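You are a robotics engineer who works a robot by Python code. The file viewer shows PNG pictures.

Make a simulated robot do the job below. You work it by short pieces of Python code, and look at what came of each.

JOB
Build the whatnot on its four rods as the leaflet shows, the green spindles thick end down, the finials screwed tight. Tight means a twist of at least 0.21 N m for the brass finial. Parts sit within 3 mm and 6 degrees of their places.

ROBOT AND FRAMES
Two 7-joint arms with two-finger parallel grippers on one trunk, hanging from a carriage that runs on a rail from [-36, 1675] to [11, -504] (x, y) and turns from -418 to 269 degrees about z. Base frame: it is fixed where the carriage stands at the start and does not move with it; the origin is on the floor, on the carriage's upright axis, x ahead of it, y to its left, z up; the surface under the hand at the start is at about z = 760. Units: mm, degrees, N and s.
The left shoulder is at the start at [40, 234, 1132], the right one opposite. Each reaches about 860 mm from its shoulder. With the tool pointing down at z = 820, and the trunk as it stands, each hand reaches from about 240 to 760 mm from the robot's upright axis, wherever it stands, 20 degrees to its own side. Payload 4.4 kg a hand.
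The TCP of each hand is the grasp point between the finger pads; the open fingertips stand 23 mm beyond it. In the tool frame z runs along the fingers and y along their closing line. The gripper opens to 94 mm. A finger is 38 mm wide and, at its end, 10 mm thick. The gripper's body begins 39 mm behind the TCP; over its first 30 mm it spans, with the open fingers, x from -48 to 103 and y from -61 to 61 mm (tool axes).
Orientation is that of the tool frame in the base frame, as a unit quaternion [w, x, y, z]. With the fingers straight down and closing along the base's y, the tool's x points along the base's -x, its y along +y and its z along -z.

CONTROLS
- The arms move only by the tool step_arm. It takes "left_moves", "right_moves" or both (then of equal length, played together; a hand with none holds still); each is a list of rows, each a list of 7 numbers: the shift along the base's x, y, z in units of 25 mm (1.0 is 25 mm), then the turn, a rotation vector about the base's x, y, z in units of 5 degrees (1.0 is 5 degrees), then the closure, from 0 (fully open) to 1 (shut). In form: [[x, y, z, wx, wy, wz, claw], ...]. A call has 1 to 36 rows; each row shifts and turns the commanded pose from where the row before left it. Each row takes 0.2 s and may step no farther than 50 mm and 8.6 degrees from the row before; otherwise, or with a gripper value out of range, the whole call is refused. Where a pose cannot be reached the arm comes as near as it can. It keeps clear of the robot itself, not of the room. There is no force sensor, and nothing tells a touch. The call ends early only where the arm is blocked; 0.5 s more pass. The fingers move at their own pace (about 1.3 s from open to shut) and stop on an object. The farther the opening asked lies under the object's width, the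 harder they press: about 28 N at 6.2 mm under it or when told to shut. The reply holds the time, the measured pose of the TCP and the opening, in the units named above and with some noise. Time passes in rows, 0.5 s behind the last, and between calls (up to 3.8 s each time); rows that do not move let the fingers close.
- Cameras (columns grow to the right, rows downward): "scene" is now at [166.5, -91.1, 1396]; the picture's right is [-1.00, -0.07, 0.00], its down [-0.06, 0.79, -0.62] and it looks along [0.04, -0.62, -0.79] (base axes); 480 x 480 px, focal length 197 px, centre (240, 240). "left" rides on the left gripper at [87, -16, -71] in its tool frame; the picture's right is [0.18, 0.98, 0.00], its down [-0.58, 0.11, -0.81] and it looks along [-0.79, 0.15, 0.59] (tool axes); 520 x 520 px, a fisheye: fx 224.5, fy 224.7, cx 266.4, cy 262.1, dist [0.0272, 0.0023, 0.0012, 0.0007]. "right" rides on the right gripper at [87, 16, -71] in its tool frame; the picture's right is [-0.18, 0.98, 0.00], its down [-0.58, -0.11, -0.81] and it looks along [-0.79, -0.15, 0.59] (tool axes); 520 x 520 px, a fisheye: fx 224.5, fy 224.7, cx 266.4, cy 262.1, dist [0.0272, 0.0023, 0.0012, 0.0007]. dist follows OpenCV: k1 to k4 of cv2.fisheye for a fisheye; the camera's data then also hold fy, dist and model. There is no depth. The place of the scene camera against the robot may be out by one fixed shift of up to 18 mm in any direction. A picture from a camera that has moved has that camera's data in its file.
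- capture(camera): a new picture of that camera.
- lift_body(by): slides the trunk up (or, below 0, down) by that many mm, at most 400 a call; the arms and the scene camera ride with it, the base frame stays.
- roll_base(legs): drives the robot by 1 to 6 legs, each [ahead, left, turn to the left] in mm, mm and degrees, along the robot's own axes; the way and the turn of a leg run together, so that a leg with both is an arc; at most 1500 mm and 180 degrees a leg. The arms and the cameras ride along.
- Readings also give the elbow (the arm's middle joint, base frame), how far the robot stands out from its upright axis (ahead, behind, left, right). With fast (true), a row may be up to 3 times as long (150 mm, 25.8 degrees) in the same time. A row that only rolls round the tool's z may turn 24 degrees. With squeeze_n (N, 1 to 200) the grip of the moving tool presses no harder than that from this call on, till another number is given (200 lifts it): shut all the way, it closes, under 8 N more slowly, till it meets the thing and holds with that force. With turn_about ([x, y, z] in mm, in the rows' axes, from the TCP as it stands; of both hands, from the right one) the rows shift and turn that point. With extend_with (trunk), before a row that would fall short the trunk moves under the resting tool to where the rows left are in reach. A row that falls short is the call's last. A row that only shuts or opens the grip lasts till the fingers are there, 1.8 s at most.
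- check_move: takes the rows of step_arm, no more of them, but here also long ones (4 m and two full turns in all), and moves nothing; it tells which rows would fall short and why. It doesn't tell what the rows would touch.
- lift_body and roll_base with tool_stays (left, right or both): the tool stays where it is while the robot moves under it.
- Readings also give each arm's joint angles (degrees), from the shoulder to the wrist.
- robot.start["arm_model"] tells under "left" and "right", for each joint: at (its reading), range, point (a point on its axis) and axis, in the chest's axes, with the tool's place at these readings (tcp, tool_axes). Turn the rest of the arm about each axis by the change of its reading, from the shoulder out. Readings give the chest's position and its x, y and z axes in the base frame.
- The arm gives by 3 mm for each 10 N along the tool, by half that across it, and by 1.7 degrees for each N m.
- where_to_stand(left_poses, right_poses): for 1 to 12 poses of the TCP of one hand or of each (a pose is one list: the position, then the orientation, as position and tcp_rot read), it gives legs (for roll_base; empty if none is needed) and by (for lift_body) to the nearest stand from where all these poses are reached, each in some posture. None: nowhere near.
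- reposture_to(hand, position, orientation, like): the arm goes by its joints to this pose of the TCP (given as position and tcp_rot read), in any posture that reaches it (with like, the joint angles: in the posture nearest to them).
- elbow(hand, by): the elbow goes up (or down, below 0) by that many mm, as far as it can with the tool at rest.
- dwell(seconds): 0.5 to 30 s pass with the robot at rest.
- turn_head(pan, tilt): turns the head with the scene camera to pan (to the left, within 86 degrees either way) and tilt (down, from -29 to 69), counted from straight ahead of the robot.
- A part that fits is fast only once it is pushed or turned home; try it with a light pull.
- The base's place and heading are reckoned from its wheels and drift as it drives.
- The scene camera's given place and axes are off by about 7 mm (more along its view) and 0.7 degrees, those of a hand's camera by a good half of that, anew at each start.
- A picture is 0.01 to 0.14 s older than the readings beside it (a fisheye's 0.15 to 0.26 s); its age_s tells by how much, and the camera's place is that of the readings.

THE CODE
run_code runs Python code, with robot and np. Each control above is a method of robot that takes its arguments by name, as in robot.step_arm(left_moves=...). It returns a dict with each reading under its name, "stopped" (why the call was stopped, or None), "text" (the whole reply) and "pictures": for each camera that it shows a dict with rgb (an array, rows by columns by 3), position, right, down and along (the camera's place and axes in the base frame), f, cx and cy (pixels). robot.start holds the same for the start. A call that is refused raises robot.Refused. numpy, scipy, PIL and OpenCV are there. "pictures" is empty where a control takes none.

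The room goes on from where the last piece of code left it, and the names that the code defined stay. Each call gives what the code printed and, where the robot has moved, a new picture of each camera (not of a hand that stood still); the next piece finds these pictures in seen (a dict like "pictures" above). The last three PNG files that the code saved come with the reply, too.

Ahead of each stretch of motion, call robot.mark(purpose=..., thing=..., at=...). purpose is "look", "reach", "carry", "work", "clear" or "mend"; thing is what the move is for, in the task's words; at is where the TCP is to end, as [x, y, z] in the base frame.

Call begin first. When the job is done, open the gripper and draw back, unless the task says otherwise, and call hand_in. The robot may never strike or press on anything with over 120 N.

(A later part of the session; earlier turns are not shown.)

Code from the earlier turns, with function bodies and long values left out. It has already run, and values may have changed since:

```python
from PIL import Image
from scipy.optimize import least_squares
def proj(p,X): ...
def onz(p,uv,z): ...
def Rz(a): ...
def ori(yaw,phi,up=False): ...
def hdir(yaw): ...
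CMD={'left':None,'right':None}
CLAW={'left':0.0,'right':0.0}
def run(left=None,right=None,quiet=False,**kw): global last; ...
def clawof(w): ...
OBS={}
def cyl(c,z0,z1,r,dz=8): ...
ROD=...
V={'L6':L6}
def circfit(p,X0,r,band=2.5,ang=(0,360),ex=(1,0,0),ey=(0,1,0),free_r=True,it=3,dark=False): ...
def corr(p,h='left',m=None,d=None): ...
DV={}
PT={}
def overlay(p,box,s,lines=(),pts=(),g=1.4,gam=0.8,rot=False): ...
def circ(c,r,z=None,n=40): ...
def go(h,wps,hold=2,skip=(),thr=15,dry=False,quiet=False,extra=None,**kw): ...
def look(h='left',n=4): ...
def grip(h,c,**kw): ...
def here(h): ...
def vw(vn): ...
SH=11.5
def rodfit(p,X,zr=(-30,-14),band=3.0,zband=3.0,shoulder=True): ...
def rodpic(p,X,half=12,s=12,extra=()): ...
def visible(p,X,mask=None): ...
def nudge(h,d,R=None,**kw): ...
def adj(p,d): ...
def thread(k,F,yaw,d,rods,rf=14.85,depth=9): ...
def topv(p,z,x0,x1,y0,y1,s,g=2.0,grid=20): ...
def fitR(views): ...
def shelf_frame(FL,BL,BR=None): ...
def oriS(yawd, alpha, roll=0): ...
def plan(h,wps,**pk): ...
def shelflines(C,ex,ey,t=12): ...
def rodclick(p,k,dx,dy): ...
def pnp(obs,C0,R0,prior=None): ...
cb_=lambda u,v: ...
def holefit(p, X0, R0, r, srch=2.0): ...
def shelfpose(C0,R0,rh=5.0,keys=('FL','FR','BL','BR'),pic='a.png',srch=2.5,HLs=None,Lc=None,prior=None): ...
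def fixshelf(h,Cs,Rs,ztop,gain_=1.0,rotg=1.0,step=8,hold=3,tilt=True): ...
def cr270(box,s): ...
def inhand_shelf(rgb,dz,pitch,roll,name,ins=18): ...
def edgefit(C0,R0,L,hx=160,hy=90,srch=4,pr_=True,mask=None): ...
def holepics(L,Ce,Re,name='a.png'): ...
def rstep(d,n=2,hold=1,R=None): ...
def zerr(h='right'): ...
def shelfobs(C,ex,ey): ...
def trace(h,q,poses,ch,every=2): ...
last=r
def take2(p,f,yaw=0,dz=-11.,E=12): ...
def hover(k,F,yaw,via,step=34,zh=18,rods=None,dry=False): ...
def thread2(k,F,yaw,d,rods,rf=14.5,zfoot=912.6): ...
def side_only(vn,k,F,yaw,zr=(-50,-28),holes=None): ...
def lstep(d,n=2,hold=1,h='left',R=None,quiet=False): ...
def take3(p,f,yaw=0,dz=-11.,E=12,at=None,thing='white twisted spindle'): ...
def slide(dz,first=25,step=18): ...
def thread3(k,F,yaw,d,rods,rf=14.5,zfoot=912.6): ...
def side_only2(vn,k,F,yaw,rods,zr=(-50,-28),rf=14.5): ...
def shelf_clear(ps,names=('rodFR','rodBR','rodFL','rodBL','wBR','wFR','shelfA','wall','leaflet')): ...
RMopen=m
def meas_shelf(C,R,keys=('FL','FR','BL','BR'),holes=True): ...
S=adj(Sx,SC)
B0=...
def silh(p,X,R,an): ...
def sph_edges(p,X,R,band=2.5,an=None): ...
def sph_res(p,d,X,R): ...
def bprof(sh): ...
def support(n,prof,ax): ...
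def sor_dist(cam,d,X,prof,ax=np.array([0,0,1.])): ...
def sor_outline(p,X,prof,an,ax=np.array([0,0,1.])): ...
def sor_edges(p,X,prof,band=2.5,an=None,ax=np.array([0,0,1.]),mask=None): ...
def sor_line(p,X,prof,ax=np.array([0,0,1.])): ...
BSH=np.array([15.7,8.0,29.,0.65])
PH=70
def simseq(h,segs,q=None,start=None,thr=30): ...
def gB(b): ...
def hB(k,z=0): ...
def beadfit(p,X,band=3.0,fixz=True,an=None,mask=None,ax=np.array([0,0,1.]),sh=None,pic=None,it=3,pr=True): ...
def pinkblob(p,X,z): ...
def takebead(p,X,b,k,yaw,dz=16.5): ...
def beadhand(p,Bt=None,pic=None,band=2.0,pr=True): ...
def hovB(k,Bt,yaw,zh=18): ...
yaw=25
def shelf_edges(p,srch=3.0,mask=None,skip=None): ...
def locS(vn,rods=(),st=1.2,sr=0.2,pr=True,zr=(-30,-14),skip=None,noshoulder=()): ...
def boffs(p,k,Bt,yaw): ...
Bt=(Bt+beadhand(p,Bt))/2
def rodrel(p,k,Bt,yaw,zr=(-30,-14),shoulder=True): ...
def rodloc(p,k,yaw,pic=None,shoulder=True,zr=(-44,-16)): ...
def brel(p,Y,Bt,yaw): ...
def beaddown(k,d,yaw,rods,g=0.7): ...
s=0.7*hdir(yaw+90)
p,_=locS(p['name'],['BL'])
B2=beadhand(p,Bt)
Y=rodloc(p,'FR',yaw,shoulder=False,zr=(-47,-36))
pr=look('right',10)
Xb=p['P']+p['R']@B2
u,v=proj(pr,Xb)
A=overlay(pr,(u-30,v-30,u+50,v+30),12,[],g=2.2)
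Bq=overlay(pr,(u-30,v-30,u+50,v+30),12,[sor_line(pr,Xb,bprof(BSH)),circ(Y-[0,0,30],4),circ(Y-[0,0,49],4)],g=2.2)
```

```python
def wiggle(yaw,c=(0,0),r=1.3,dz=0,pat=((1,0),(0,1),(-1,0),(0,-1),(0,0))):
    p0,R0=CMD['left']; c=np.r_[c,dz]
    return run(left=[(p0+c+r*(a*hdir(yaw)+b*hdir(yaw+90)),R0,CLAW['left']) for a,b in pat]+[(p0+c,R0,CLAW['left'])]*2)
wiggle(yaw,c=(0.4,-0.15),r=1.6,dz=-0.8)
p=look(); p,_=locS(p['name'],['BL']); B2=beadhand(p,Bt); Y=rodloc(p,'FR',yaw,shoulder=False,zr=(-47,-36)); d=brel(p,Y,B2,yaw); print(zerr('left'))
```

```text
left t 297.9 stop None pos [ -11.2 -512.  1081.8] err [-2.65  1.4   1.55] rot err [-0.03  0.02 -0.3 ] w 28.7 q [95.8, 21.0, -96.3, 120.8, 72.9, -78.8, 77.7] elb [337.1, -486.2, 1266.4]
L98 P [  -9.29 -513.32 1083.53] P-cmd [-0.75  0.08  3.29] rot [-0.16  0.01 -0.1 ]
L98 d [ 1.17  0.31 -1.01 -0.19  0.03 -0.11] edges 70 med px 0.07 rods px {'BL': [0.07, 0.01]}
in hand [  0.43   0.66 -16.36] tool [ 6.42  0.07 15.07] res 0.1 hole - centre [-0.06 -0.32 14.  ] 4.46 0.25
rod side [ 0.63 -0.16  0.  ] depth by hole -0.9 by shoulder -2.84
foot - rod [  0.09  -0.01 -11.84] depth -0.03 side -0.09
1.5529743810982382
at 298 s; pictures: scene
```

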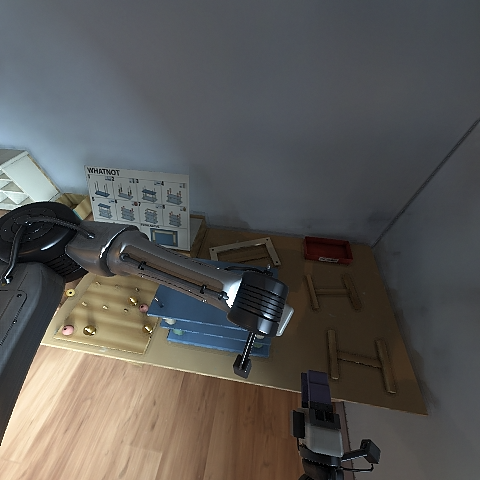

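```python
p0,R0=CMD['left']; c=np.array([0.9,1.25,0])
run(left=[(p0+c*0.5+[0,0,5.5],R0,1.0),(p0+c+[0,0,6.5],R0,1.0),(p0+c+[0,0,6.5],R0,1.0),(p0+c+[0,0,6.5],R0,1.0)])
p=look(); p,_=locS(p['name'],['BL']); B2=beadhand(p,Bt); Y=rodloc(p,'FR',yaw,shoulder=False,zr=(-47,-36)); d=brel(p,Y,B2,yaw); print(zerr('left'))
```

```text
left t 298.8 stop None pos [  -9.4 -511.8 1085.2] err [-1.75  0.35 -1.55] rot err [-0.02  0.05 -0.14] w 28.7 q [97.4, 20.9, -96.7, 121.0, 74.1, -78.2, 77.9] elb [335.6, -481.7, 1273.2]
L99 P [  -9.05 -511.99 1085.72] P-cmd [-1.41  0.15 -1.02] rot [-0.11  0.16 -0.08]
L99 d [ 0.86  0.1  -1.34 -0.26 -0.01 -0.18] edges 71 med px 0.08 rods px {'BL': [0.1, 0.01]}
in hand [  0.4    0.91 -16.26] tool [ 6.6  -0.03 14.89] res 0.1 hole - centre [-0.07 -0.27 14.  ] 4.51 0.27
rod side [ 0.77 -0.2   0.  ] depth by hole -0.9 by shoulder -2.8
foot - rod [-0.14  1.39 -9.87] depth -1.2 side 0.72
-1.547025618901671
at 299 s; pictures: scene, left
```

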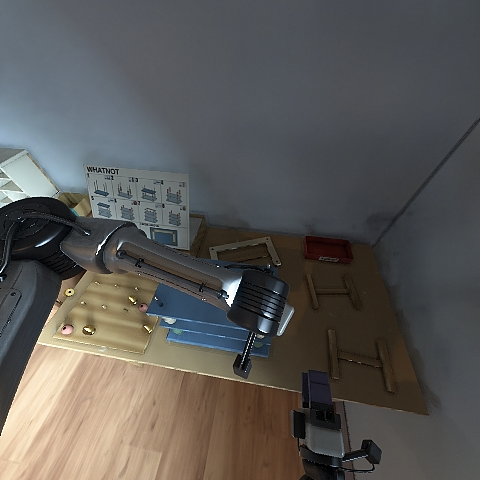

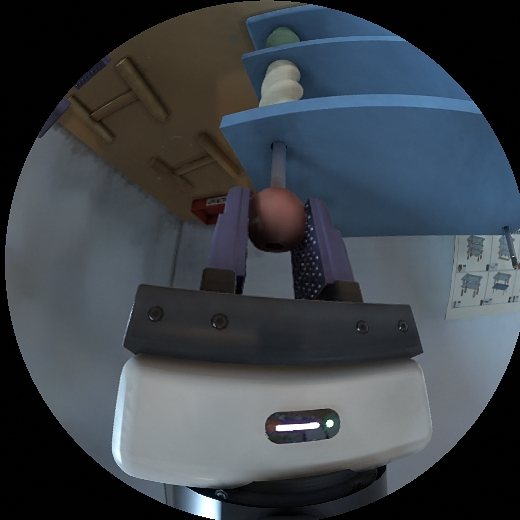

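```python
s=-0.55*hdir(yaw+90); p0,R0=CMD['left']
run(left=[(p0+s+[0,0,-2],R0,1.0),(p0+s+[0,0,-8],R0,1.0),(p0+s+[0,0,-8],R0,1.0),(p0+s+[0,0,-8],R0,1.0)])
p=look(); p,_=locS(p['name'],['BL']); B2=beadhand(p,Bt); Y=rodloc(p,'FR',yaw,shoulder=False,zr=(-47,-36)); d=brel(p,Y,B2,yaw); print(zerr('left'))
```

```text
left t 299.7 stop None pos [  -9.6 -510.7 1077.6] err [-2.45  1.68 -1.15] rot err [-0.02  0.05 -0.14] w 28.7 q [96.5, 21.0, -97.3, 121.1, 72.9, -77.9, 78.2] elb [337.4, -484.5, 1271.7]
L100 P [  -7.76 -512.07 1076.96] P-cmd [-0.61  0.31 -1.78] rot [-0.11  0.06 -0.11]
L100 d [ 0.05  0.08  0.37 -0.21 -0.01 -0.05] edges 69 med px 0.12 rods px {'BL': [0.07, 0.16]}
in hand [  0.45   0.68 -16.35] tool [ 6.43  0.09 15.06] res 0.1 hole - centre [-0.21 -0.21 14.  ] 4.5 0.27
rod side [ 0.53 -0.14  0.  ] depth by hole -0.9 by shoulder 0.82
foot - rod [  0.62   1.   -17.02] depth -1.17 side -0.14
-1.1470256189018073
at 300 s; pictures: scene, left
```

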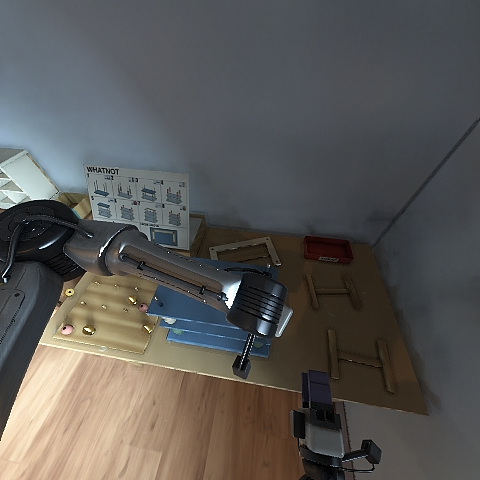

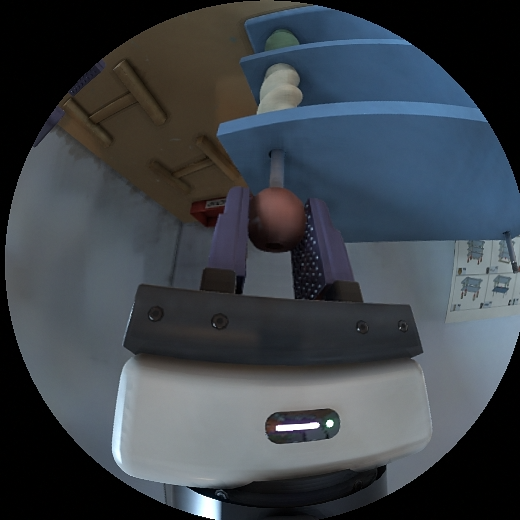

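```python
robot.mark(purpose='carry',thing='pink bead',at=[float(x) for x in here('left')+[0,0,-31.5]])
BSH=BSH*np.array([1.012,1.012,1.012,1])
nudge('left',[0,0,-31.2],step=13,hold=2)
p=look(); p,_=locS(p['name'],['BL']); B2=beadhand(p,Bt,pic='a.png'); print('foot z',(p['P']+p['R']@B2)[2]-14.2,zerr('left'))
```

```text
left t 301.0 stop None pos [  -9.9 -509.6 1044.8] err [-2.75  2.78 -2.75] rot err [-0.02  0.05 -0.14] w 28.7 q [93.3, 20.6, -99.6, 120.7, 68.4, -76.7, 79.1] elb [334.5, -488.4, 1247.2]
L101 P [  -8.94 -509.96 1046.82] P-cmd [-1.79  2.42 -0.73] rot [-0.08  0.08 -0.1 ]
L101 d [-0.37 -0.96  0.19  0.06  0.14 -0.04] edges 60 med px 0.1 rods px {'BL': [0.02, 0.05]}
in hand [  0.15  -0.14 -16.74] tool [ 5.7   0.25 15.74] res 0.19 hole - centre [ 0.28 -0.43 14.  ] 4.43 0.34
foot z 1016.0744214217125 -2.7470256189017164
at 301 s; pictures: scene, left, a.png
```

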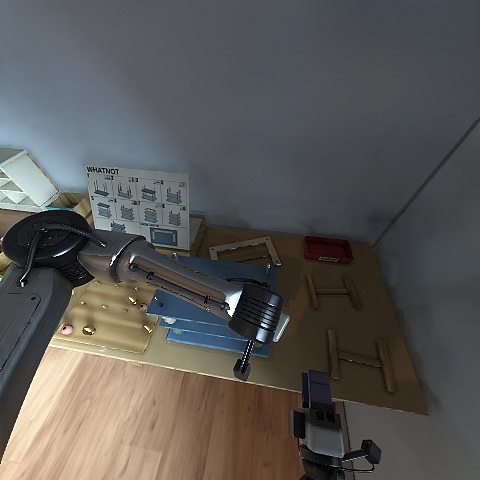

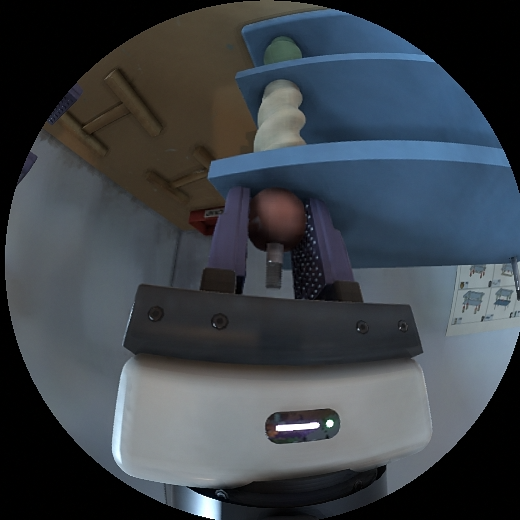

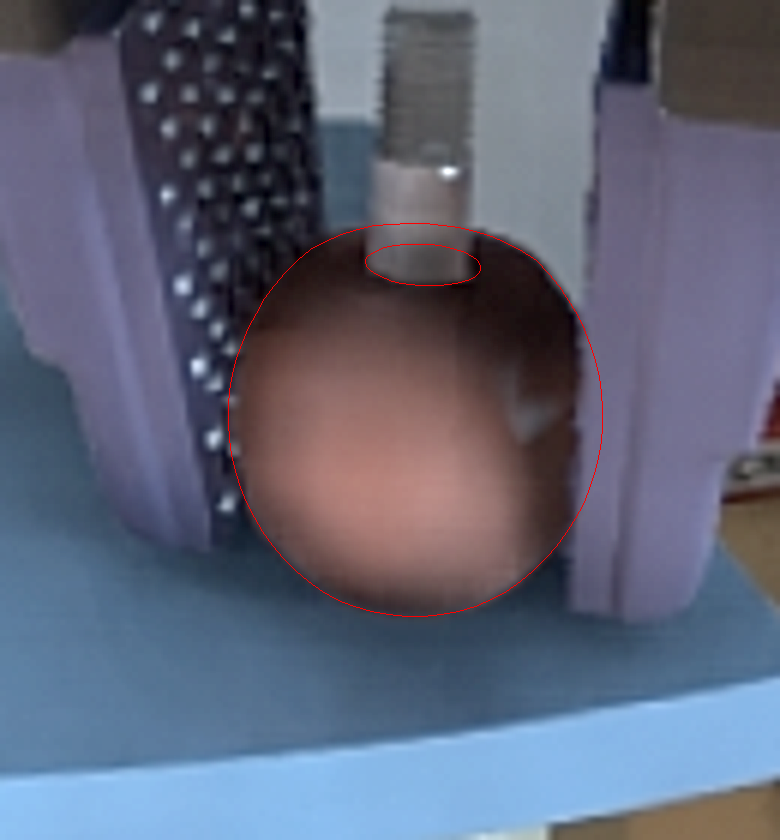

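```python
pw=vw('L83')
ims=[topv(pw,770,340,700,-640,-400,3,g=1.1),topv(S,770,340,700,-640,-400,3,g=1.2)]
Image.fromarray(np.vstack([np.array(i) for i in ims])).save('a.png')
overlay(vw('L90'),(385,215,520,320),8,[],g=1.3,rot=True).save('b.png')
```

```text
at 301 s; pictures: a.png, b.png
```

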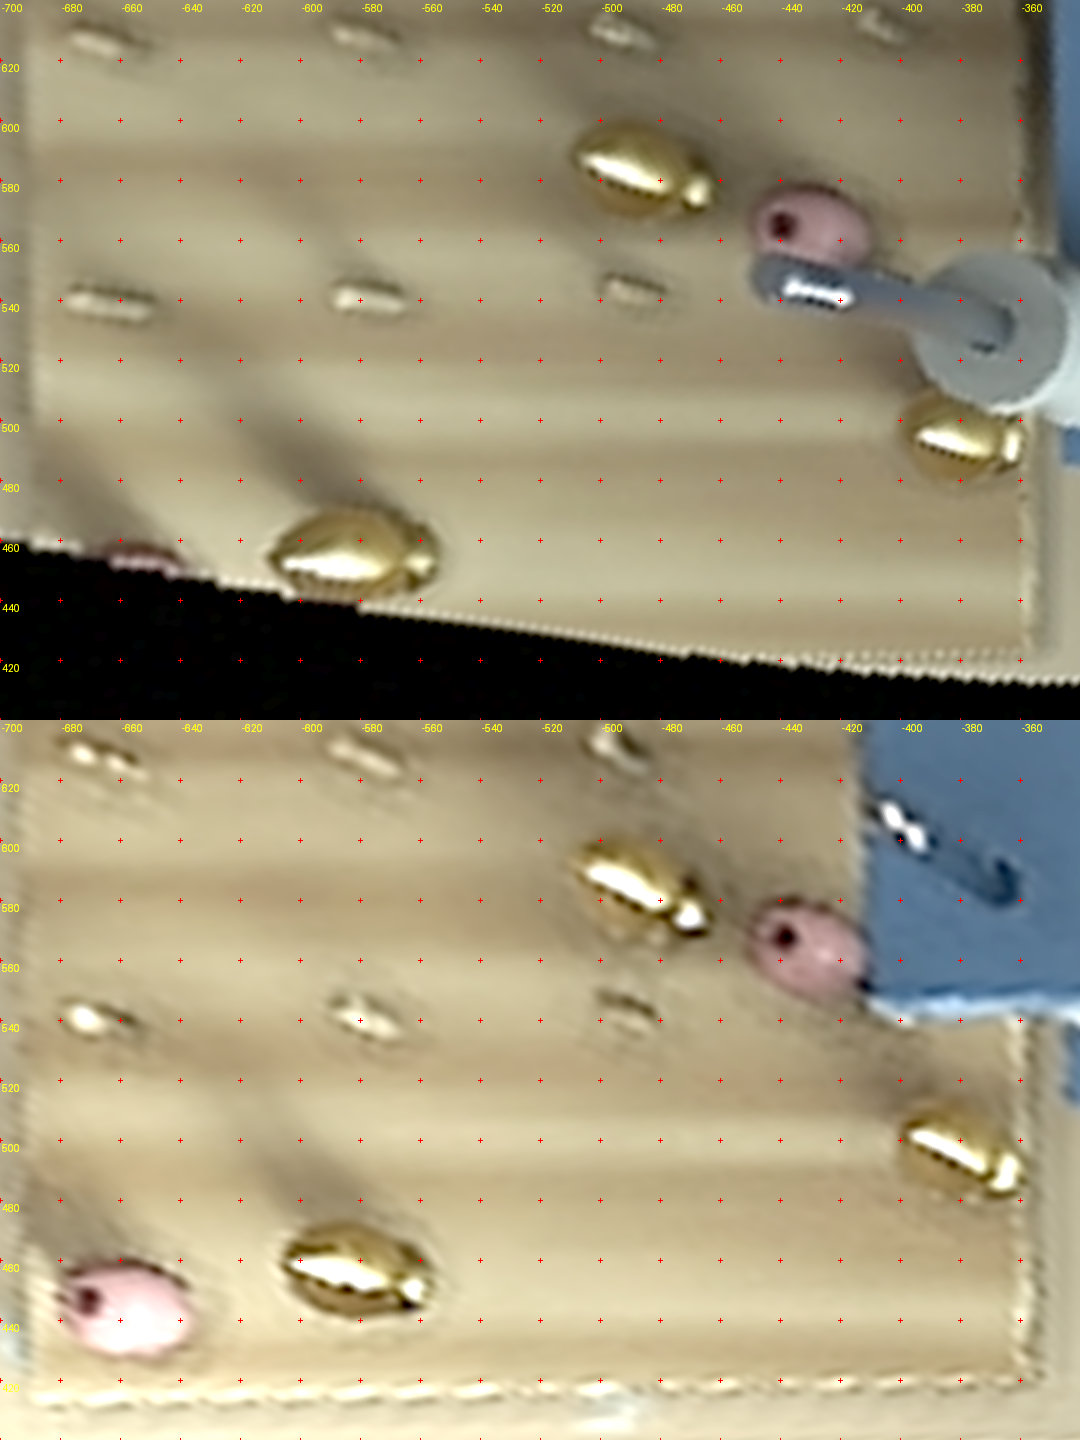

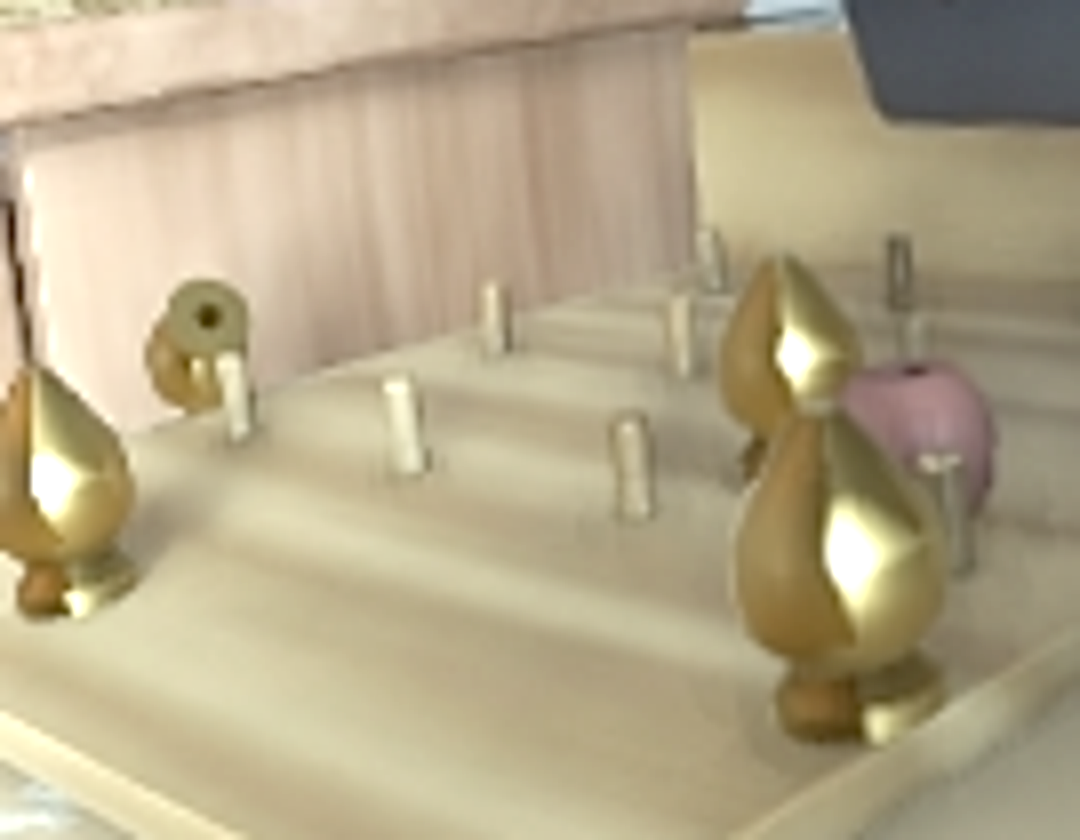

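```python
FPROF=(np.array([0,3,6,8,12,16,20,25,30,36,42,48.]),np.array([11,11.5,10,7,12,14.3,15,14,11.5,8,4.5,1.]))
def finobs(c,z0=770): return np.array([[c[0]+r*np.cos(a),c[1]+r*np.sin(a),z0+z] for z,r in zip(*FPROF) for a in np.linspace(0,2*np.pi,16,endpoint=False)])
FIN={'f1':np.array([367,-492,770.]),'f2':np.array([473,-576.5,770.]),'f3':np.array([566,-454,770.])}
for f in FIN: OBS[f]=finobs(FIN[f])
OBS['pegs']=np.vstack([cyl([396.5+85*i+2.4*j,-545+2.4*i-85*j],770,792,3.5) for i in range(4) for j in range(3)])
OBS['f4']=cyl([735,-567],760,795,24)
B0['bC']=np.array([420.8,-560.2,784.5]); OBS['bFR']=cyl(ROD['FR'],1014,1043,16)
c48=clawof(47); h0=here('left')
for ya,yb in ((105,70),(95,60)):
    Ra=ori(ya,PH)
    w1=[(h0+[0,0,62],None,c48,20),(np.array([120,-520,1125.]),ori(45,PH)),(np.array([330,-555,1120.]),ori(75,PH)),(np.array([415,-560,1000.]),ori(ya-8,PH)),(gB('bC')+[0,0,55],Ra),(gB('bC')+[0,0,32],Ra,None,15)]
    simseq('left',[('toC',w1+[(gB('bC'),Ra)],['bC','tray','bFR'],47),
      ('C>BR',[(gB('bC')+[0,0,45],Ra),(np.array([400,-565,1050.]),ori(ya-10,PH)),(np.array([320,-575,1125.]),ori(ya-20,PH)),(hB('BR')+[25,8,10],ori(yb,PH)),(hB('BR'),None),(hB('BR',-68),None)],['bC','rodBR','shelfB','tray'],31)])
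```

```text
toC rows 25 ik err 0.0 q end [  66.   61. -102.   79.  108.  -55.  -97.] elbow [ 546. -317. 1140.] close: [((12.3, 24), ('finger', 'pegs')), ((12.4, 24), ('finger', 'table')), ((14.4, 0), ('finger', 'shelfB')), ((17.5, 1), ('finger', 'rodFR')), ((17.9, 24), ('body', 'f2')), ((27.0, 24), ('finger', 'f2')), ((28.5, 0), ('finger', 'wFR'))]
C>BR rows 23 ik err 0.0 q end [ 92.  21. -98.  91.  92. -62.   0.] elbow [ 340. -486. 1240.] close: [((10.9, 0), ('finger', 'pegs')), ((14.9, 22), ('finger', 'wBR')), ((29.1, 0), ('finger', 'f2')), ((29.7, 0), ('finger', 'table'))]
toC rows 25 ik err 0.0 q end [  66.   62. -103.   81.  107.  -51.  -87.] elbow [ 551. -310. 1143.] close: [((7.4, 24), ('finger', 'pegs')), ((12.7, 24), ('finger', 'table')), ((14.4, 0), ('finger', 'shelfB')), ((16.9, 24), ('body', 'f2')), ((17.5, 1), ('finger', 'rodFR')), ((22.1, 24), ('finger', 'f2')), ((28.5, 0), ('finger', 'wFR')), ((28.5, 24), ('finger', 'f1'))]
C>BR rows 23 ik err 0.0 q end [ 92.  21. -99.  93.  87. -62.  13.] elbow [ 339. -486. 1241.] close: [((9.1, 0), ('finger', 'pegs')), ((14.7, 22), ('finger', 'wBR')), ((26.0, 0), ('finger', 'f2')), ((30.0, 0), ('finger', 'table'))]
at 301 s; pictures: none, as the robot has not moved
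```

```python
ya=105; Ra=ori(ya,PH)
w1=[(h0+[0,0,62],None,c48,20),(np.array([120,-520,1125.]),ori(45,PH)),(np.array([330,-555,1120.]),ori(75,PH)),(np.array([415,-560,1000.]),ori(ya-8,PH)),(gB('bC')+[0,0,55],Ra),(gB('bC')+[0,0,34],Ra,None,15)]
robot.mark(purpose='clear',thing='pink bead',at=[float(x) for x in w1[0][0]])
grip('left',c48); go('left',w1[:1],hold=0,ease=False)
robot.mark(purpose='reach',thing='pink bead',at=[float(x) for x in gB('bC')])
go('left',w1[1:],step=38)
p=look(); X=pinkblob(p,B0['bC'],784.5); print(X); X=beadfit(p,X,pic='a.png',mask=RMopen); beadfit(p,X,fixz=False,mask=RMopen)
```

```text
left t 302.0 stop None pos [  -9.9 -509.5 1044.5] err [-2.75  2.88 -3.05] rot err [-0.02  0.05 -0.14] w 46.4 q [93.3, 20.6, -99.6, 120.8, 68.4, -76.7, 79.2] elb [334.5, -488.4, 1247.2]
left t 303.2 stop None pos [  -9.7 -510.5 1109.7] err [-2.55  1.88  0.15] rot err [-0.02  0.05 -0.14] w 46.4 q [99.6, 21.2, -94.7, 120.8, 77.5, -79.4, 76.9] elb [339.8, -483.2, 1287.4]
left t 307.8 stop None pos [ 419.1 -559.2  831.9] err [-0.6  1.3 -3.2] rot err [ 0.18  0.31 -0.08] w 46.4 q [68.4, 63.3, -100.9, 83.3, 106.8, -58.4, -94.3] elb [554.3, -307.5, 1157.2]
L102 P [ 420.07 -559.47  833.17] P-cmd [ 0.37  1.03 -1.93] rot [ 0.21  0.42 -0.01]
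[ 416.68 -555.69  784.5 ]
bead [ 420.32 -556.8   783.54] n 60 res 0.16
bead [ 420.27 -556.79  783.5 ] n 60 res 0.12
at 308 s; pictures: scene, left, a.png
```

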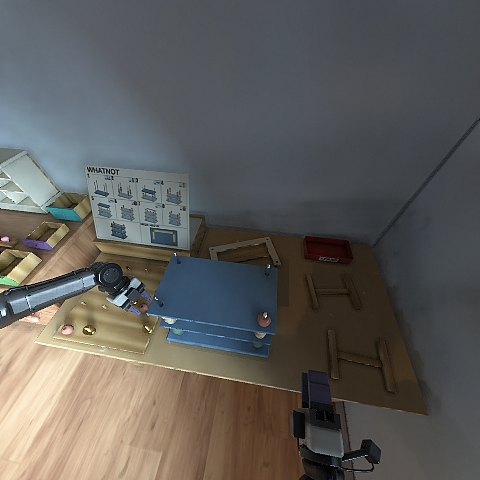

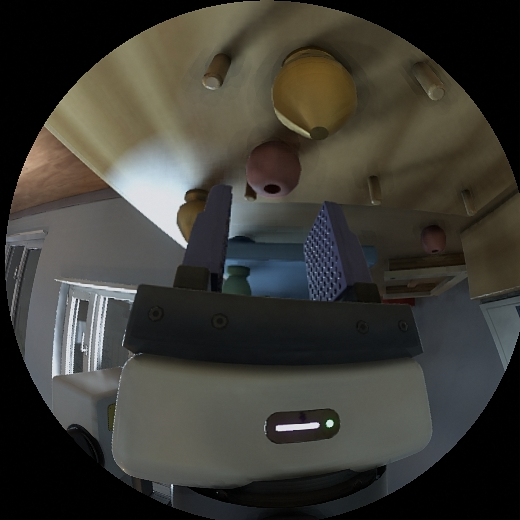

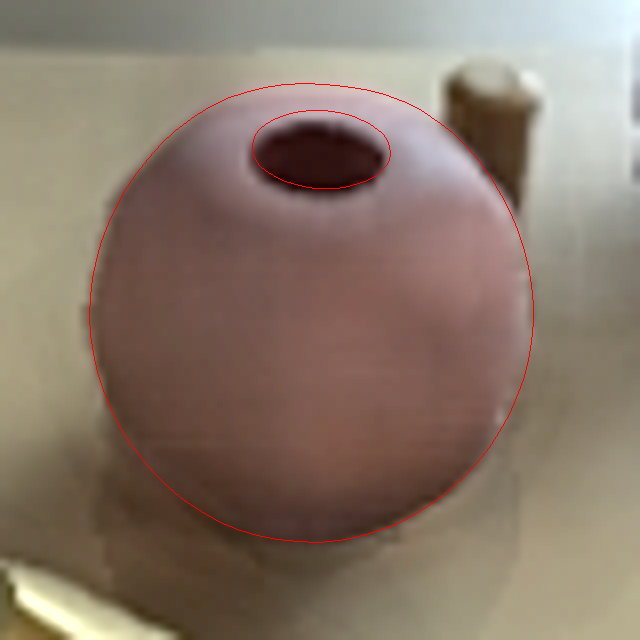

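```python
u,v=proj(p,X); hw=max(10,int(24*224/np.linalg.norm(X-p['position']))); sc=int(350/hw); x0,y0=int(u-hw),int(v-hw); W_=(int(u+hw)-x0)*sc; H_=(int(v+hw)-y0)*sc
uvp=np.array([x0+(W_-490)/sc-0.5,y0+(H_-78)/sc-0.5]); 
for z in (788,790,792): 
    Xp=onz(p,uvp,z); print(Xp,'ahead',(Xp-X)@hdir(ya),'side',(Xp-X)@hdir(ya+90))
print('peg2 top/base',onz(p,(213,83),792),onz(p,(221,60),770),'peg3',onz(p,(435,92),792),onz(p,(423,70),770))
print('f2 tip',[onz(p,(319,133),z) for z in (812,815,818)], 'base',onz(p,(312,75),770))
overlay(p,(255,35,375,150),7,[circ(FIN['f2']+[0,0,z],r) for z,r in zip(*FPROF)][::2],g=1.8,rot=True).save('a.png')
```

```text
[ 395.23 -540.45  788.  ] ahead 28.45931329680831 side 9.292884654218478
[ 398.38 -541.11  790.  ] ahead 25.248827888179303 side 9.472947970038367
[ 401.53 -541.77  792.  ] ahead 22.038342479550316 side 9.653011285858367
peg2 top/base [ 482.5  -540.12  792.  ] [ 482.25 -538.74  770.  ] peg3 [ 485.   -620.54  792.  ] [ 483.68 -625.16  770.  ]
f2 tip [array([ 473.3 , -575.99,  812.  ]), array([ 475.89, -575.51,  815.  ]), array([ 478.49, -575.04,  818.  ])] base [ 472.46 -576.65  770.  ]
at 308 s; pictures: a.png
```

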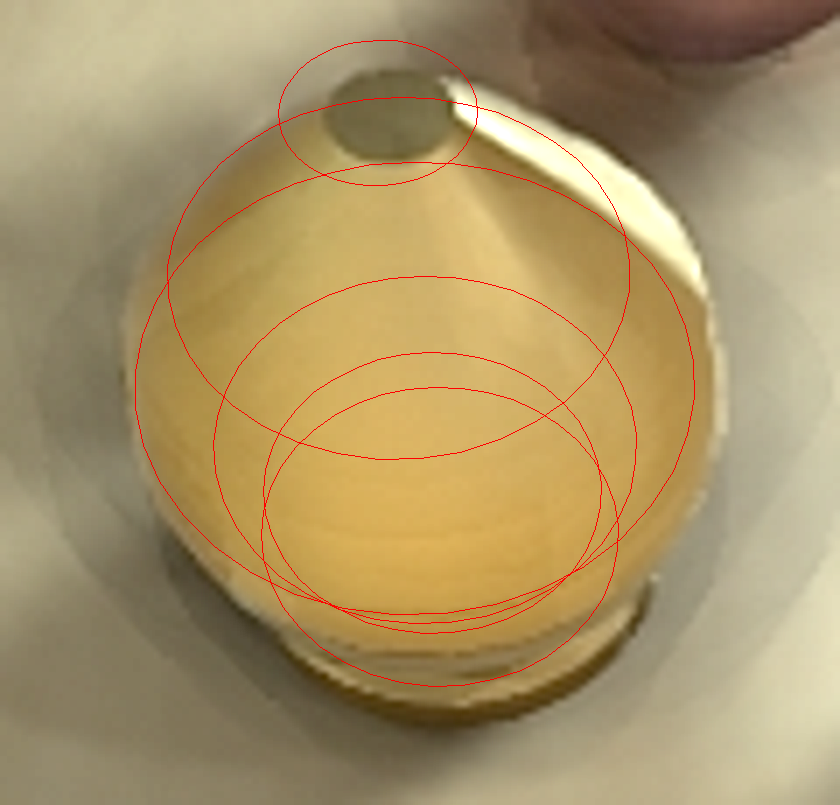

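```python
def takebead(p,X,b,k,yaw,dz=16.5):
    g=X+[0,0,dz]; h=here('left'); d=g-p['P']; R=ori(yaw,PH)
    go('left',[(h+[d[0],d[1],d[2]*0.4],R,None,14),(h+d,R,None,14)],hold=0,ease=False)
    grip('left',1.0); OBS.pop(b,None)
    robot.mark(purpose='carry',thing='pink bead',at=[float(x) for x in (ROD[k][0],ROD[k][1],1045.)])
    go('left',[(here('left')+[0,0,45],None,None,15)],hold=1)
    p2=look(); return p2
p2=takebead(p,X,'bC','BR',110,dz=17)
Bt=beadhand(p2,pic='a.png',band=2.5)
yaw=70; Rp=ori(yaw,PH)
via=[(np.array([400,-565,1050.]),ori(98,PH)),(np.array([320,-575,1128.]),ori(88,PH)),(hovB('BR',Bt,yaw)+[25,8,10],Rp),(hovB('BR',Bt,yaw),Rp,None,12)]
go('left',via,dry=True,skip=['rodBR'])
if last['left_gripper_width']>27:
    go('left',via,step=34)
    p=look(); p,ims=locS(p['name'],['FR']); B2=beadhand(p,Bt); Bt=B2; Y=rodloc(p,'BR',yaw,pic='b.png'); d=brel(p,Y,Bt,yaw)
```

```text
left t 308.9 stop None pos [ 417.4 -554.9  800.3] err [-2.55  2.93 -2.17] rot err [ 0.32  0.44 -0.52] w 46.4 q [64.7, 60.5, -100.5, 79.1, 107.1, -57.7, -101.4] elb [545.7, -316.2, 1137.7]
left t 310.0 stop None pos [ 417.9 -555.6  800.5] err [-2.05  2.23 -1.97] rot err [ 0.08  0.37 -0.49] w 28.9 q [64.6, 60.5, -100.4, 79.2, 106.9, -57.5, -101.4] elb [545.0, -316.9, 1135.7]
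left t 311.2 stop None pos [ 419.1 -555.8  845.5] err [-0.85  2.03 -1.97] rot err [ 0.08  0.37 -0.49] w 28.9 q [70.3, 64.1, -101.7, 85.1, 106.4, -60.7, -97.9] elb [557.1, -308.2, 1163.5]
L103 P [ 419.75 -555.11  846.27] P-cmd [-0.21  2.72 -1.2 ] rot [-0.04  0.41 -0.32]
in hand [  0.92  -0.6  -16.88] tool [ 6.88  0.19 15.45] res 0.19 hole - centre [ 0.81  0.03 14.  ] 4.38 0.19
rows 24 ik err 0.0 q end [ 97.  21. -95.  91.  97. -68.  -0.] elbow [ 339. -484. 1276.] close: []
every row is in reach
left t 316.2 stop None pos [ -10.2 -638.6 1113.7] err [-2.28  4.75 -0.17] rot err [-0.24 -0.05 -0.19] w 28.9 q [96.8, 21.2, -94.7, 92.1, 95.7, -67.5, 0.8] elb [336.5, -488.5, 1278.7]
L104 P [  -8.92 -640.05 1114.62] P-cmd [-1.01  3.3   0.75] rot [-0.26 -0.03 -0.2 ]
L104 d [ 4.53  0.85  3.94  0.02  0.25 -0.11] edges 52 med px 0.15 rods px {'FR': [0.15, -1.23]}
in hand [  0.91  -0.04 -17.57] tool [ 6.88  0.3  16.19] res 0.19 hole - centre [-0.64 -0.35 14.  ] 4.27 0.41
rod side [-0.11  0.17  0.  ] depth by hole -2.1 by shoulder -1.3
foot - rod [ 0.72  2.45 22.6 ] depth -1.51 side 2.05
at 316 s; pictures: scene, left, a.png, b.png
```

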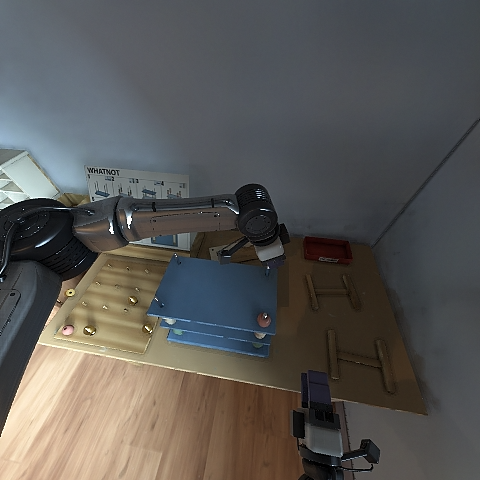

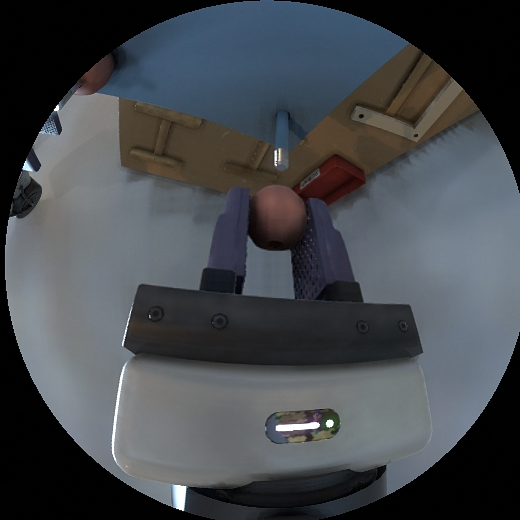

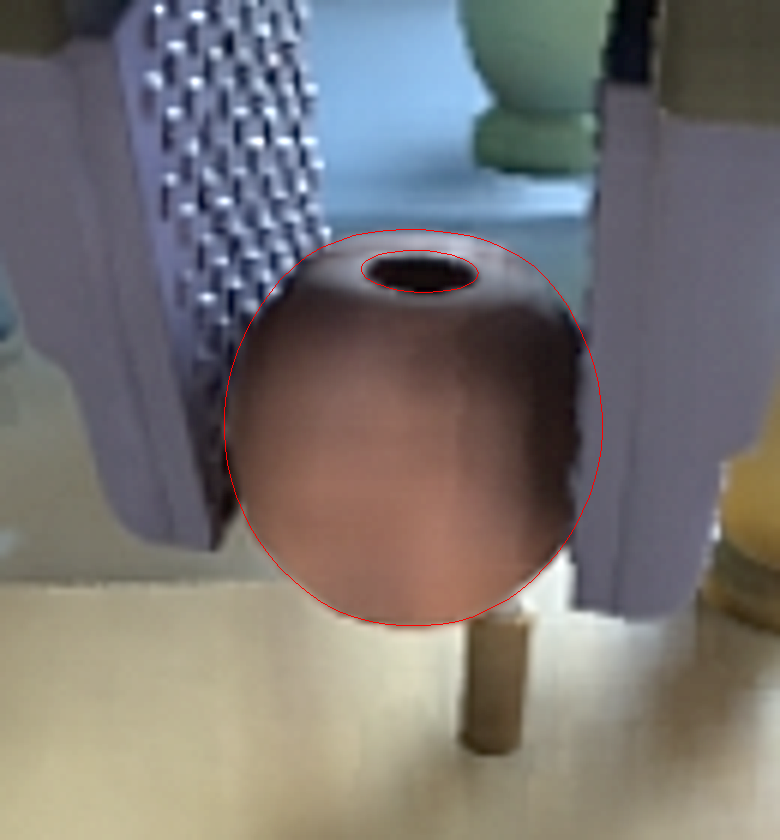

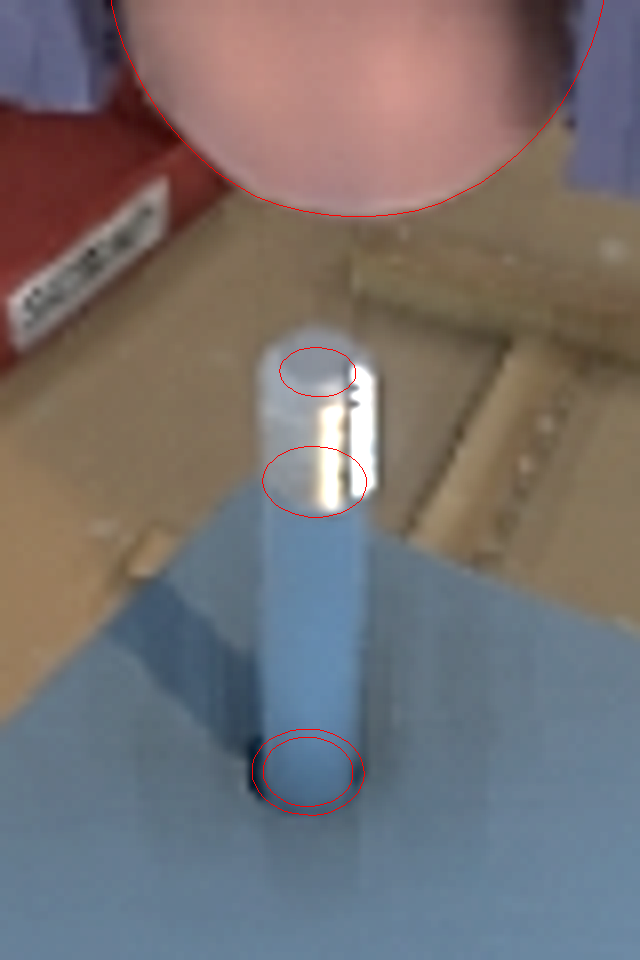

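```python
def locS(vn,rods=(),holes=(),st=1.0,sr=0.2,pr=True,zr=(-30,-14),skip=None,noshoulder=()):
    DV.pop(vn,None); p=vw(vn); d=np.zeros(6)
    for it in range(2):
        A,B,N=shelf_edges(p,3.5 if it==0 else 1.5,skip=skip); ims=[]; ro=[]; nm=[]
        for k in rods:
            if k in noshoulder: X,rr=rodfit(p,ROD[k],zr=noshoulder[k],shoulder=False); zc=np.mean(noshoulder[k])
            else: X,rr=rodfit(p,ROD[k],zr=zr,band=3.0 if it==0 else 1.5,zband=3.0 if it==0 else 2.0); zc=-SH; ims.append(rodpic(p,X))
            Y=X+[0,0,zc]; tv=proj(p,Y+[0,0,1])-proj(p,Y); tv/=np.linalg.norm(tv)
            ro.append((ROD[k]+[0,0,zc],proj(p,Y),np.array([[-tv[1],tv[0]],tv*(0 if k in noshoulder else 0.6)]))); nm.append(k)
        for f in holes:
            if visible(p,PT[f]):
                X,rr,e=circfit(p,PT[f],4.7,band=3.5,dark=True)
                if 3.9<rr<5.5 and e<0.6: ro.append((PT[f],proj(p,X),np.eye(2)*0.8)); nm.append(f)
        def res(d):
            q=corr(V[vn],'left',None,d)
            return np.concatenate([((proj(q,A)-B)*N).sum(1)/0.25/3]+[M@(proj(q,Y)-uv)/0.2 for Y,uv,M in ro]+[d[:3]/st,d[3:]/sr])
        s=least_squares(res,d,loss='soft_l1',f_scale=2.0); d=s.x; DV[vn]=d; p=vw(vn)
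    if pr: print(vn,'d',d,'edges',len(A),'med px',(np.median(np.abs(s.fun[:len(A)]))*0.75).round(2),'px',{k:(s.fun[len(A)+2*i:len(A)+2*i+2]*0.2).round(2).tolist() for i,k in enumerate(nm)})
    p['eA']=A
    return p,ims
vn=p['name']
for rods,holes in (([],[]),([],['rh3','rh4']),(['BR'],['rh3','rh4'])):
    p,ims=locS(vn,rods,holes); Y=rodloc(p,'BR',yaw,pic='b.png'); d=brel(p,Y,Bt,yaw); boffs(p,'BR',Bt,yaw)
print(ROD, SH)
```

```text
L104 d [ 0.73 -1.37  0.09  0.   -0.08  0.07] edges 51 med px 0.13 px {}
rod side [-0.05  0.08  0.  ] depth by hole -0.9 by shoulder -0.99
foot - rod [-2.28  0.78 18.75] depth 1.87 side 1.51
bead foot - rod [-1.54  1.36 18.75] depth 0.98 side 1.81
L104 d [ 0.54 -1.52 -0.22 -0.01  0.05 -0.03] edges 50 med px 0.14 px {'rh3': [0.02, 0.03], 'rh4': [-0.07, 0.04]}
rod side [-0.11  0.17  0.  ] depth by hole -0.7 by shoulder -0.89
foot - rod [-2.32  0.63 18.44] depth 1.96 side 1.38
bead foot - rod [-1.77  1.21 18.44] depth 1.25 side 1.74
L104 d [ 0.56 -1.79 -0.29  0.02  0.08 -0.01] edges 50 med px 0.21 px {'BR': [-0.15, 0.56], 'rh3': [0.03, 0.03], 'rh4': [-0.07, 0.07]}
rod side [0. 0. 0.] depth by hole -0.6 by shoulder -0.79
foot - rod [-2.33  0.59 18.37] depth 1.99 side 1.35
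bead foot - rod [-1.77  0.94 18.37] depth 1.34 side 1.49
{'FR': array([  -8.64, -513.04, 1063.8 ]), 'BR': array([  -5.64, -642.82, 1064.2 ]), 'FL': array([ 251.65, -507.  , 1065.21]), 'BL': array([ 254.22, -637.35, 1064.6 ])} 11.5
at 316 s; pictures: b.png
```

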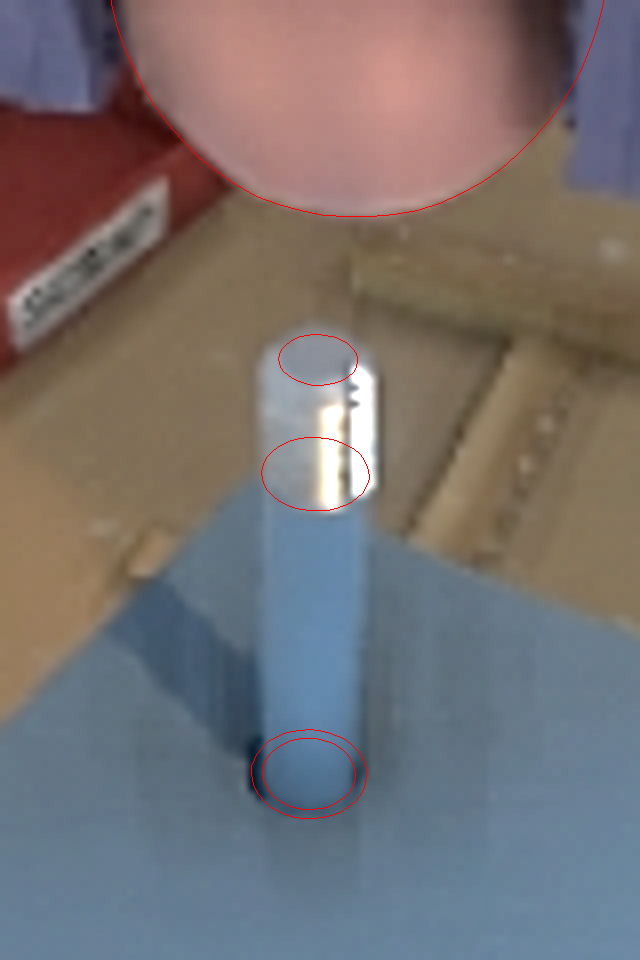

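```python
ANB=np.arange(165,322,3.)
def beadhand2(p,Bt,hz=14.0,pr=True,pic=None):
    X=p['P']+p['R']@Bt; prof=bprof(BSH)
    for it in range(2):
        d,a,Y=sor_edges(p,X,prof,band=2.0 if it==0 else 1.2,an=ANB)
        Xh,rr,e=circfit(p,X+[0,0,hz],4.5,band=2.0 if it==0 else 1.5,free_r=True,dark=True); uvh=proj(p,Xh)
        s=least_squares(lambda x:np.r_[sor_dist(p['position'],d,x,prof)/3,(proj(p,x+[0,0,hz])-uvh)*0.5*np.array([0.5,1])],X,loss='soft_l1',f_scale=0.1); X=s.x
    B=p['R'].T@(X-p['P']); 
    if pr: print(p.get('name'),'tool',B,'ahead',round(B[2]*np.cos(np.radians(PH))-B[0]*np.sin(np.radians(PH)),2),'down',round(B[2]*np.sin(np.radians(PH))+B[0]*np.cos(np.radians(PH)),2),'res',(np.median(np.abs(s.fun[:-2]))*3).round(2),'hole r',round(rr,2),round(e,2))
    if pic: overlay(p,(215,150,345,290),6,[sor_line(p,X,prof),circ(X+[0,0,hz],4.5)],g=1.6,rot=True).save(pic)
    return B
for v_ in ['L90','L91','L92','L93','L94','L96','L99','L100']: beadhand2(vw(v_),np.array([5.7,0.1,15.7]))
for v_ in ['L103','L104']: beadhand2(vw(v_),np.array([6.5,0.1,16.]))
```

```text
L90 tool [ 4.96  0.1  16.48] ahead 0.97 down 17.18 res 0.11 hole r 4.65 0.26
L91 tool [ 6.2   0.08 15.21] ahead -0.62 down 16.41 res 0.14 hole r 4.5 0.25
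L92 tool [ 6.2   0.05 15.16] ahead -0.64 down 16.37 res 0.14 hole r 4.52 0.24
L93 tool [ 6.1  -0.02 15.2 ] ahead -0.53 down 16.37 res 0.11 hole r 4.55 0.23
L94 tool [ 6.07 -0.05 15.22] ahead -0.49 down 16.38 res 0.11 hole r 4.48 0.26
L96 tool [ 6.06  0.03 15.21] ahead -0.49 down 16.37 res 0.11 hole r 4.46 0.25
L99 tool [ 6.24 -0.11 15.05] ahead -0.72 down 16.28 res 0.1 hole r 4.51 0.27
L100 tool [ 5.92  0.1  15.41] ahead -0.29 down 16.5 res 0.11 hole r 4.51 0.27
L103 tool [ 6.31  0.38 16.35] ahead -0.34 down 17.52 res 0.17 hole r 4.46 0.21
L104 tool [ 7.    0.15 15.94] ahead -1.12 down 17.38 res 0.11 hole r 4.19 0.42
at 316 s; pictures: none, as the robot has not moved
```

```python
def Bfrom(ahead,down,side=0.): 
    c,s=np.cos(np.radians(PH)),np.sin(np.radians(PH)); return np.array([down*c-ahead*s,side,down*s+ahead*c])
Bt=Bfrom(-0.25,17.6,0.2)
def beadon(k,d,yaw,holes,rods=()):
    nudge('left',[-d[0],-d[1],7-d[2]],step=8)
    p=look(); p,_=locS(p['name'],rods,holes); beadhand2(p,Bt); Y=rodloc(p,k,yaw,pic='a.png'); d=brel(p,Y,Bt,yaw)
    if np.hypot(*d[:2])>1.8: print('not aligned'); return d
    z0=zerr('left')
    nudge('left',[-0.8*d[0],-0.8*d[1],-7.5-d[2]],step=6,hold=2)
    p=look(); p,_=locS(p['name'],rods,holes); beadhand2(p,Bt); Y=rodloc(p,k,yaw,pic='b.png',shoulder=False,zr=(-46,-26)); d=brel(p,Y,Bt,yaw); print(z0,zerr('left')); return d
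p,ims=locS(vn,[],['rh3','rh4']); Y=rodloc(p,'BR',yaw); d=brel(p,Y,Bt,yaw)
d=beadon('BR',d,yaw,['rh3','rh4'])
```

```text
L104 d [ 0.54 -1.52 -0.22 -0.01  0.05 -0.03] edges 50 med px 0.14 px {'rh3': [0.02, 0.03], 'rh4': [-0.07, 0.04]}
rod side [-0.11  0.17  0.  ] depth by hole -0.7 by shoulder -0.89
foot - rod [-2.99  0.49 18.4 ] depth 2.64 side 1.49
left t 317.1 stop None pos [  -8.9 -641.6 1101.5] err [-3.98  2.24 -0.97] rot err [-0.13 -0.03 -0.21] w 28.9 q [95.7, 21.4, -95.1, 92.0, 94.9, -66.8, 0.4] elb [339.5, -485.1, 1270.3]
L105 P [  -6.64 -643.01 1102.92] P-cmd [-1.71  0.83  0.46] rot [-0.13  0.04 -0.04]
L105 d [ 0.53 -0.57 -0.35 -0.07  0.01 -0.08] edges 50 med px 0.11 px {'rh3': [-0.05, -0.04], 'rh4': [0.0, 0.13]}
L105 tool [ 7.02  0.12 15.9 ] ahead -1.16 down 17.34 res 0.13 hole r 4.19 0.42
rod side [ 0.05 -0.09  0.  ] depth by hole -0.6 by shoulder -1.36
foot - rod [-0.97 -1.28  6.58] depth 1.35 side -0.87
left t 318.4 stop None pos [  -6.  -641.5 1094.4] err [-1.85  1.32  6.01] rot err [-0.3   0.29 -0.2 ] w 28.9 q [94.9, 21.7, -95.2, 92.4, 94.0, -66.1, 0.6] elb [343.2, -484.8, 1266.0]
L106 P [  -5.09 -641.9  1096.12] P-cmd [-0.94  0.91  7.73] rot [-0.28  0.26 -0.17]
L106 d [ 0.7  -1.62 -0.38 -0.1   0.05 -0.01] edges 50 med px 0.14 px {'rh3': [0.04, 0.08], 'rh4': [-0.06, 0.03]}
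L106 tool [ 6.92  0.24 15.99] ahead -1.03 down 17.39 res 0.17 hole r 4.17 0.34
rod side [-0.08  0.13  0.  ] depth by hole -0.6 by shoulder -0.38
foot - rod [ 1.02 -1.35 -0.26] depth -0.49 side -1.62
-0.9680583362385278 6.01296777912512
at 318 s; pictures: scene, left, a.png, b.png
```

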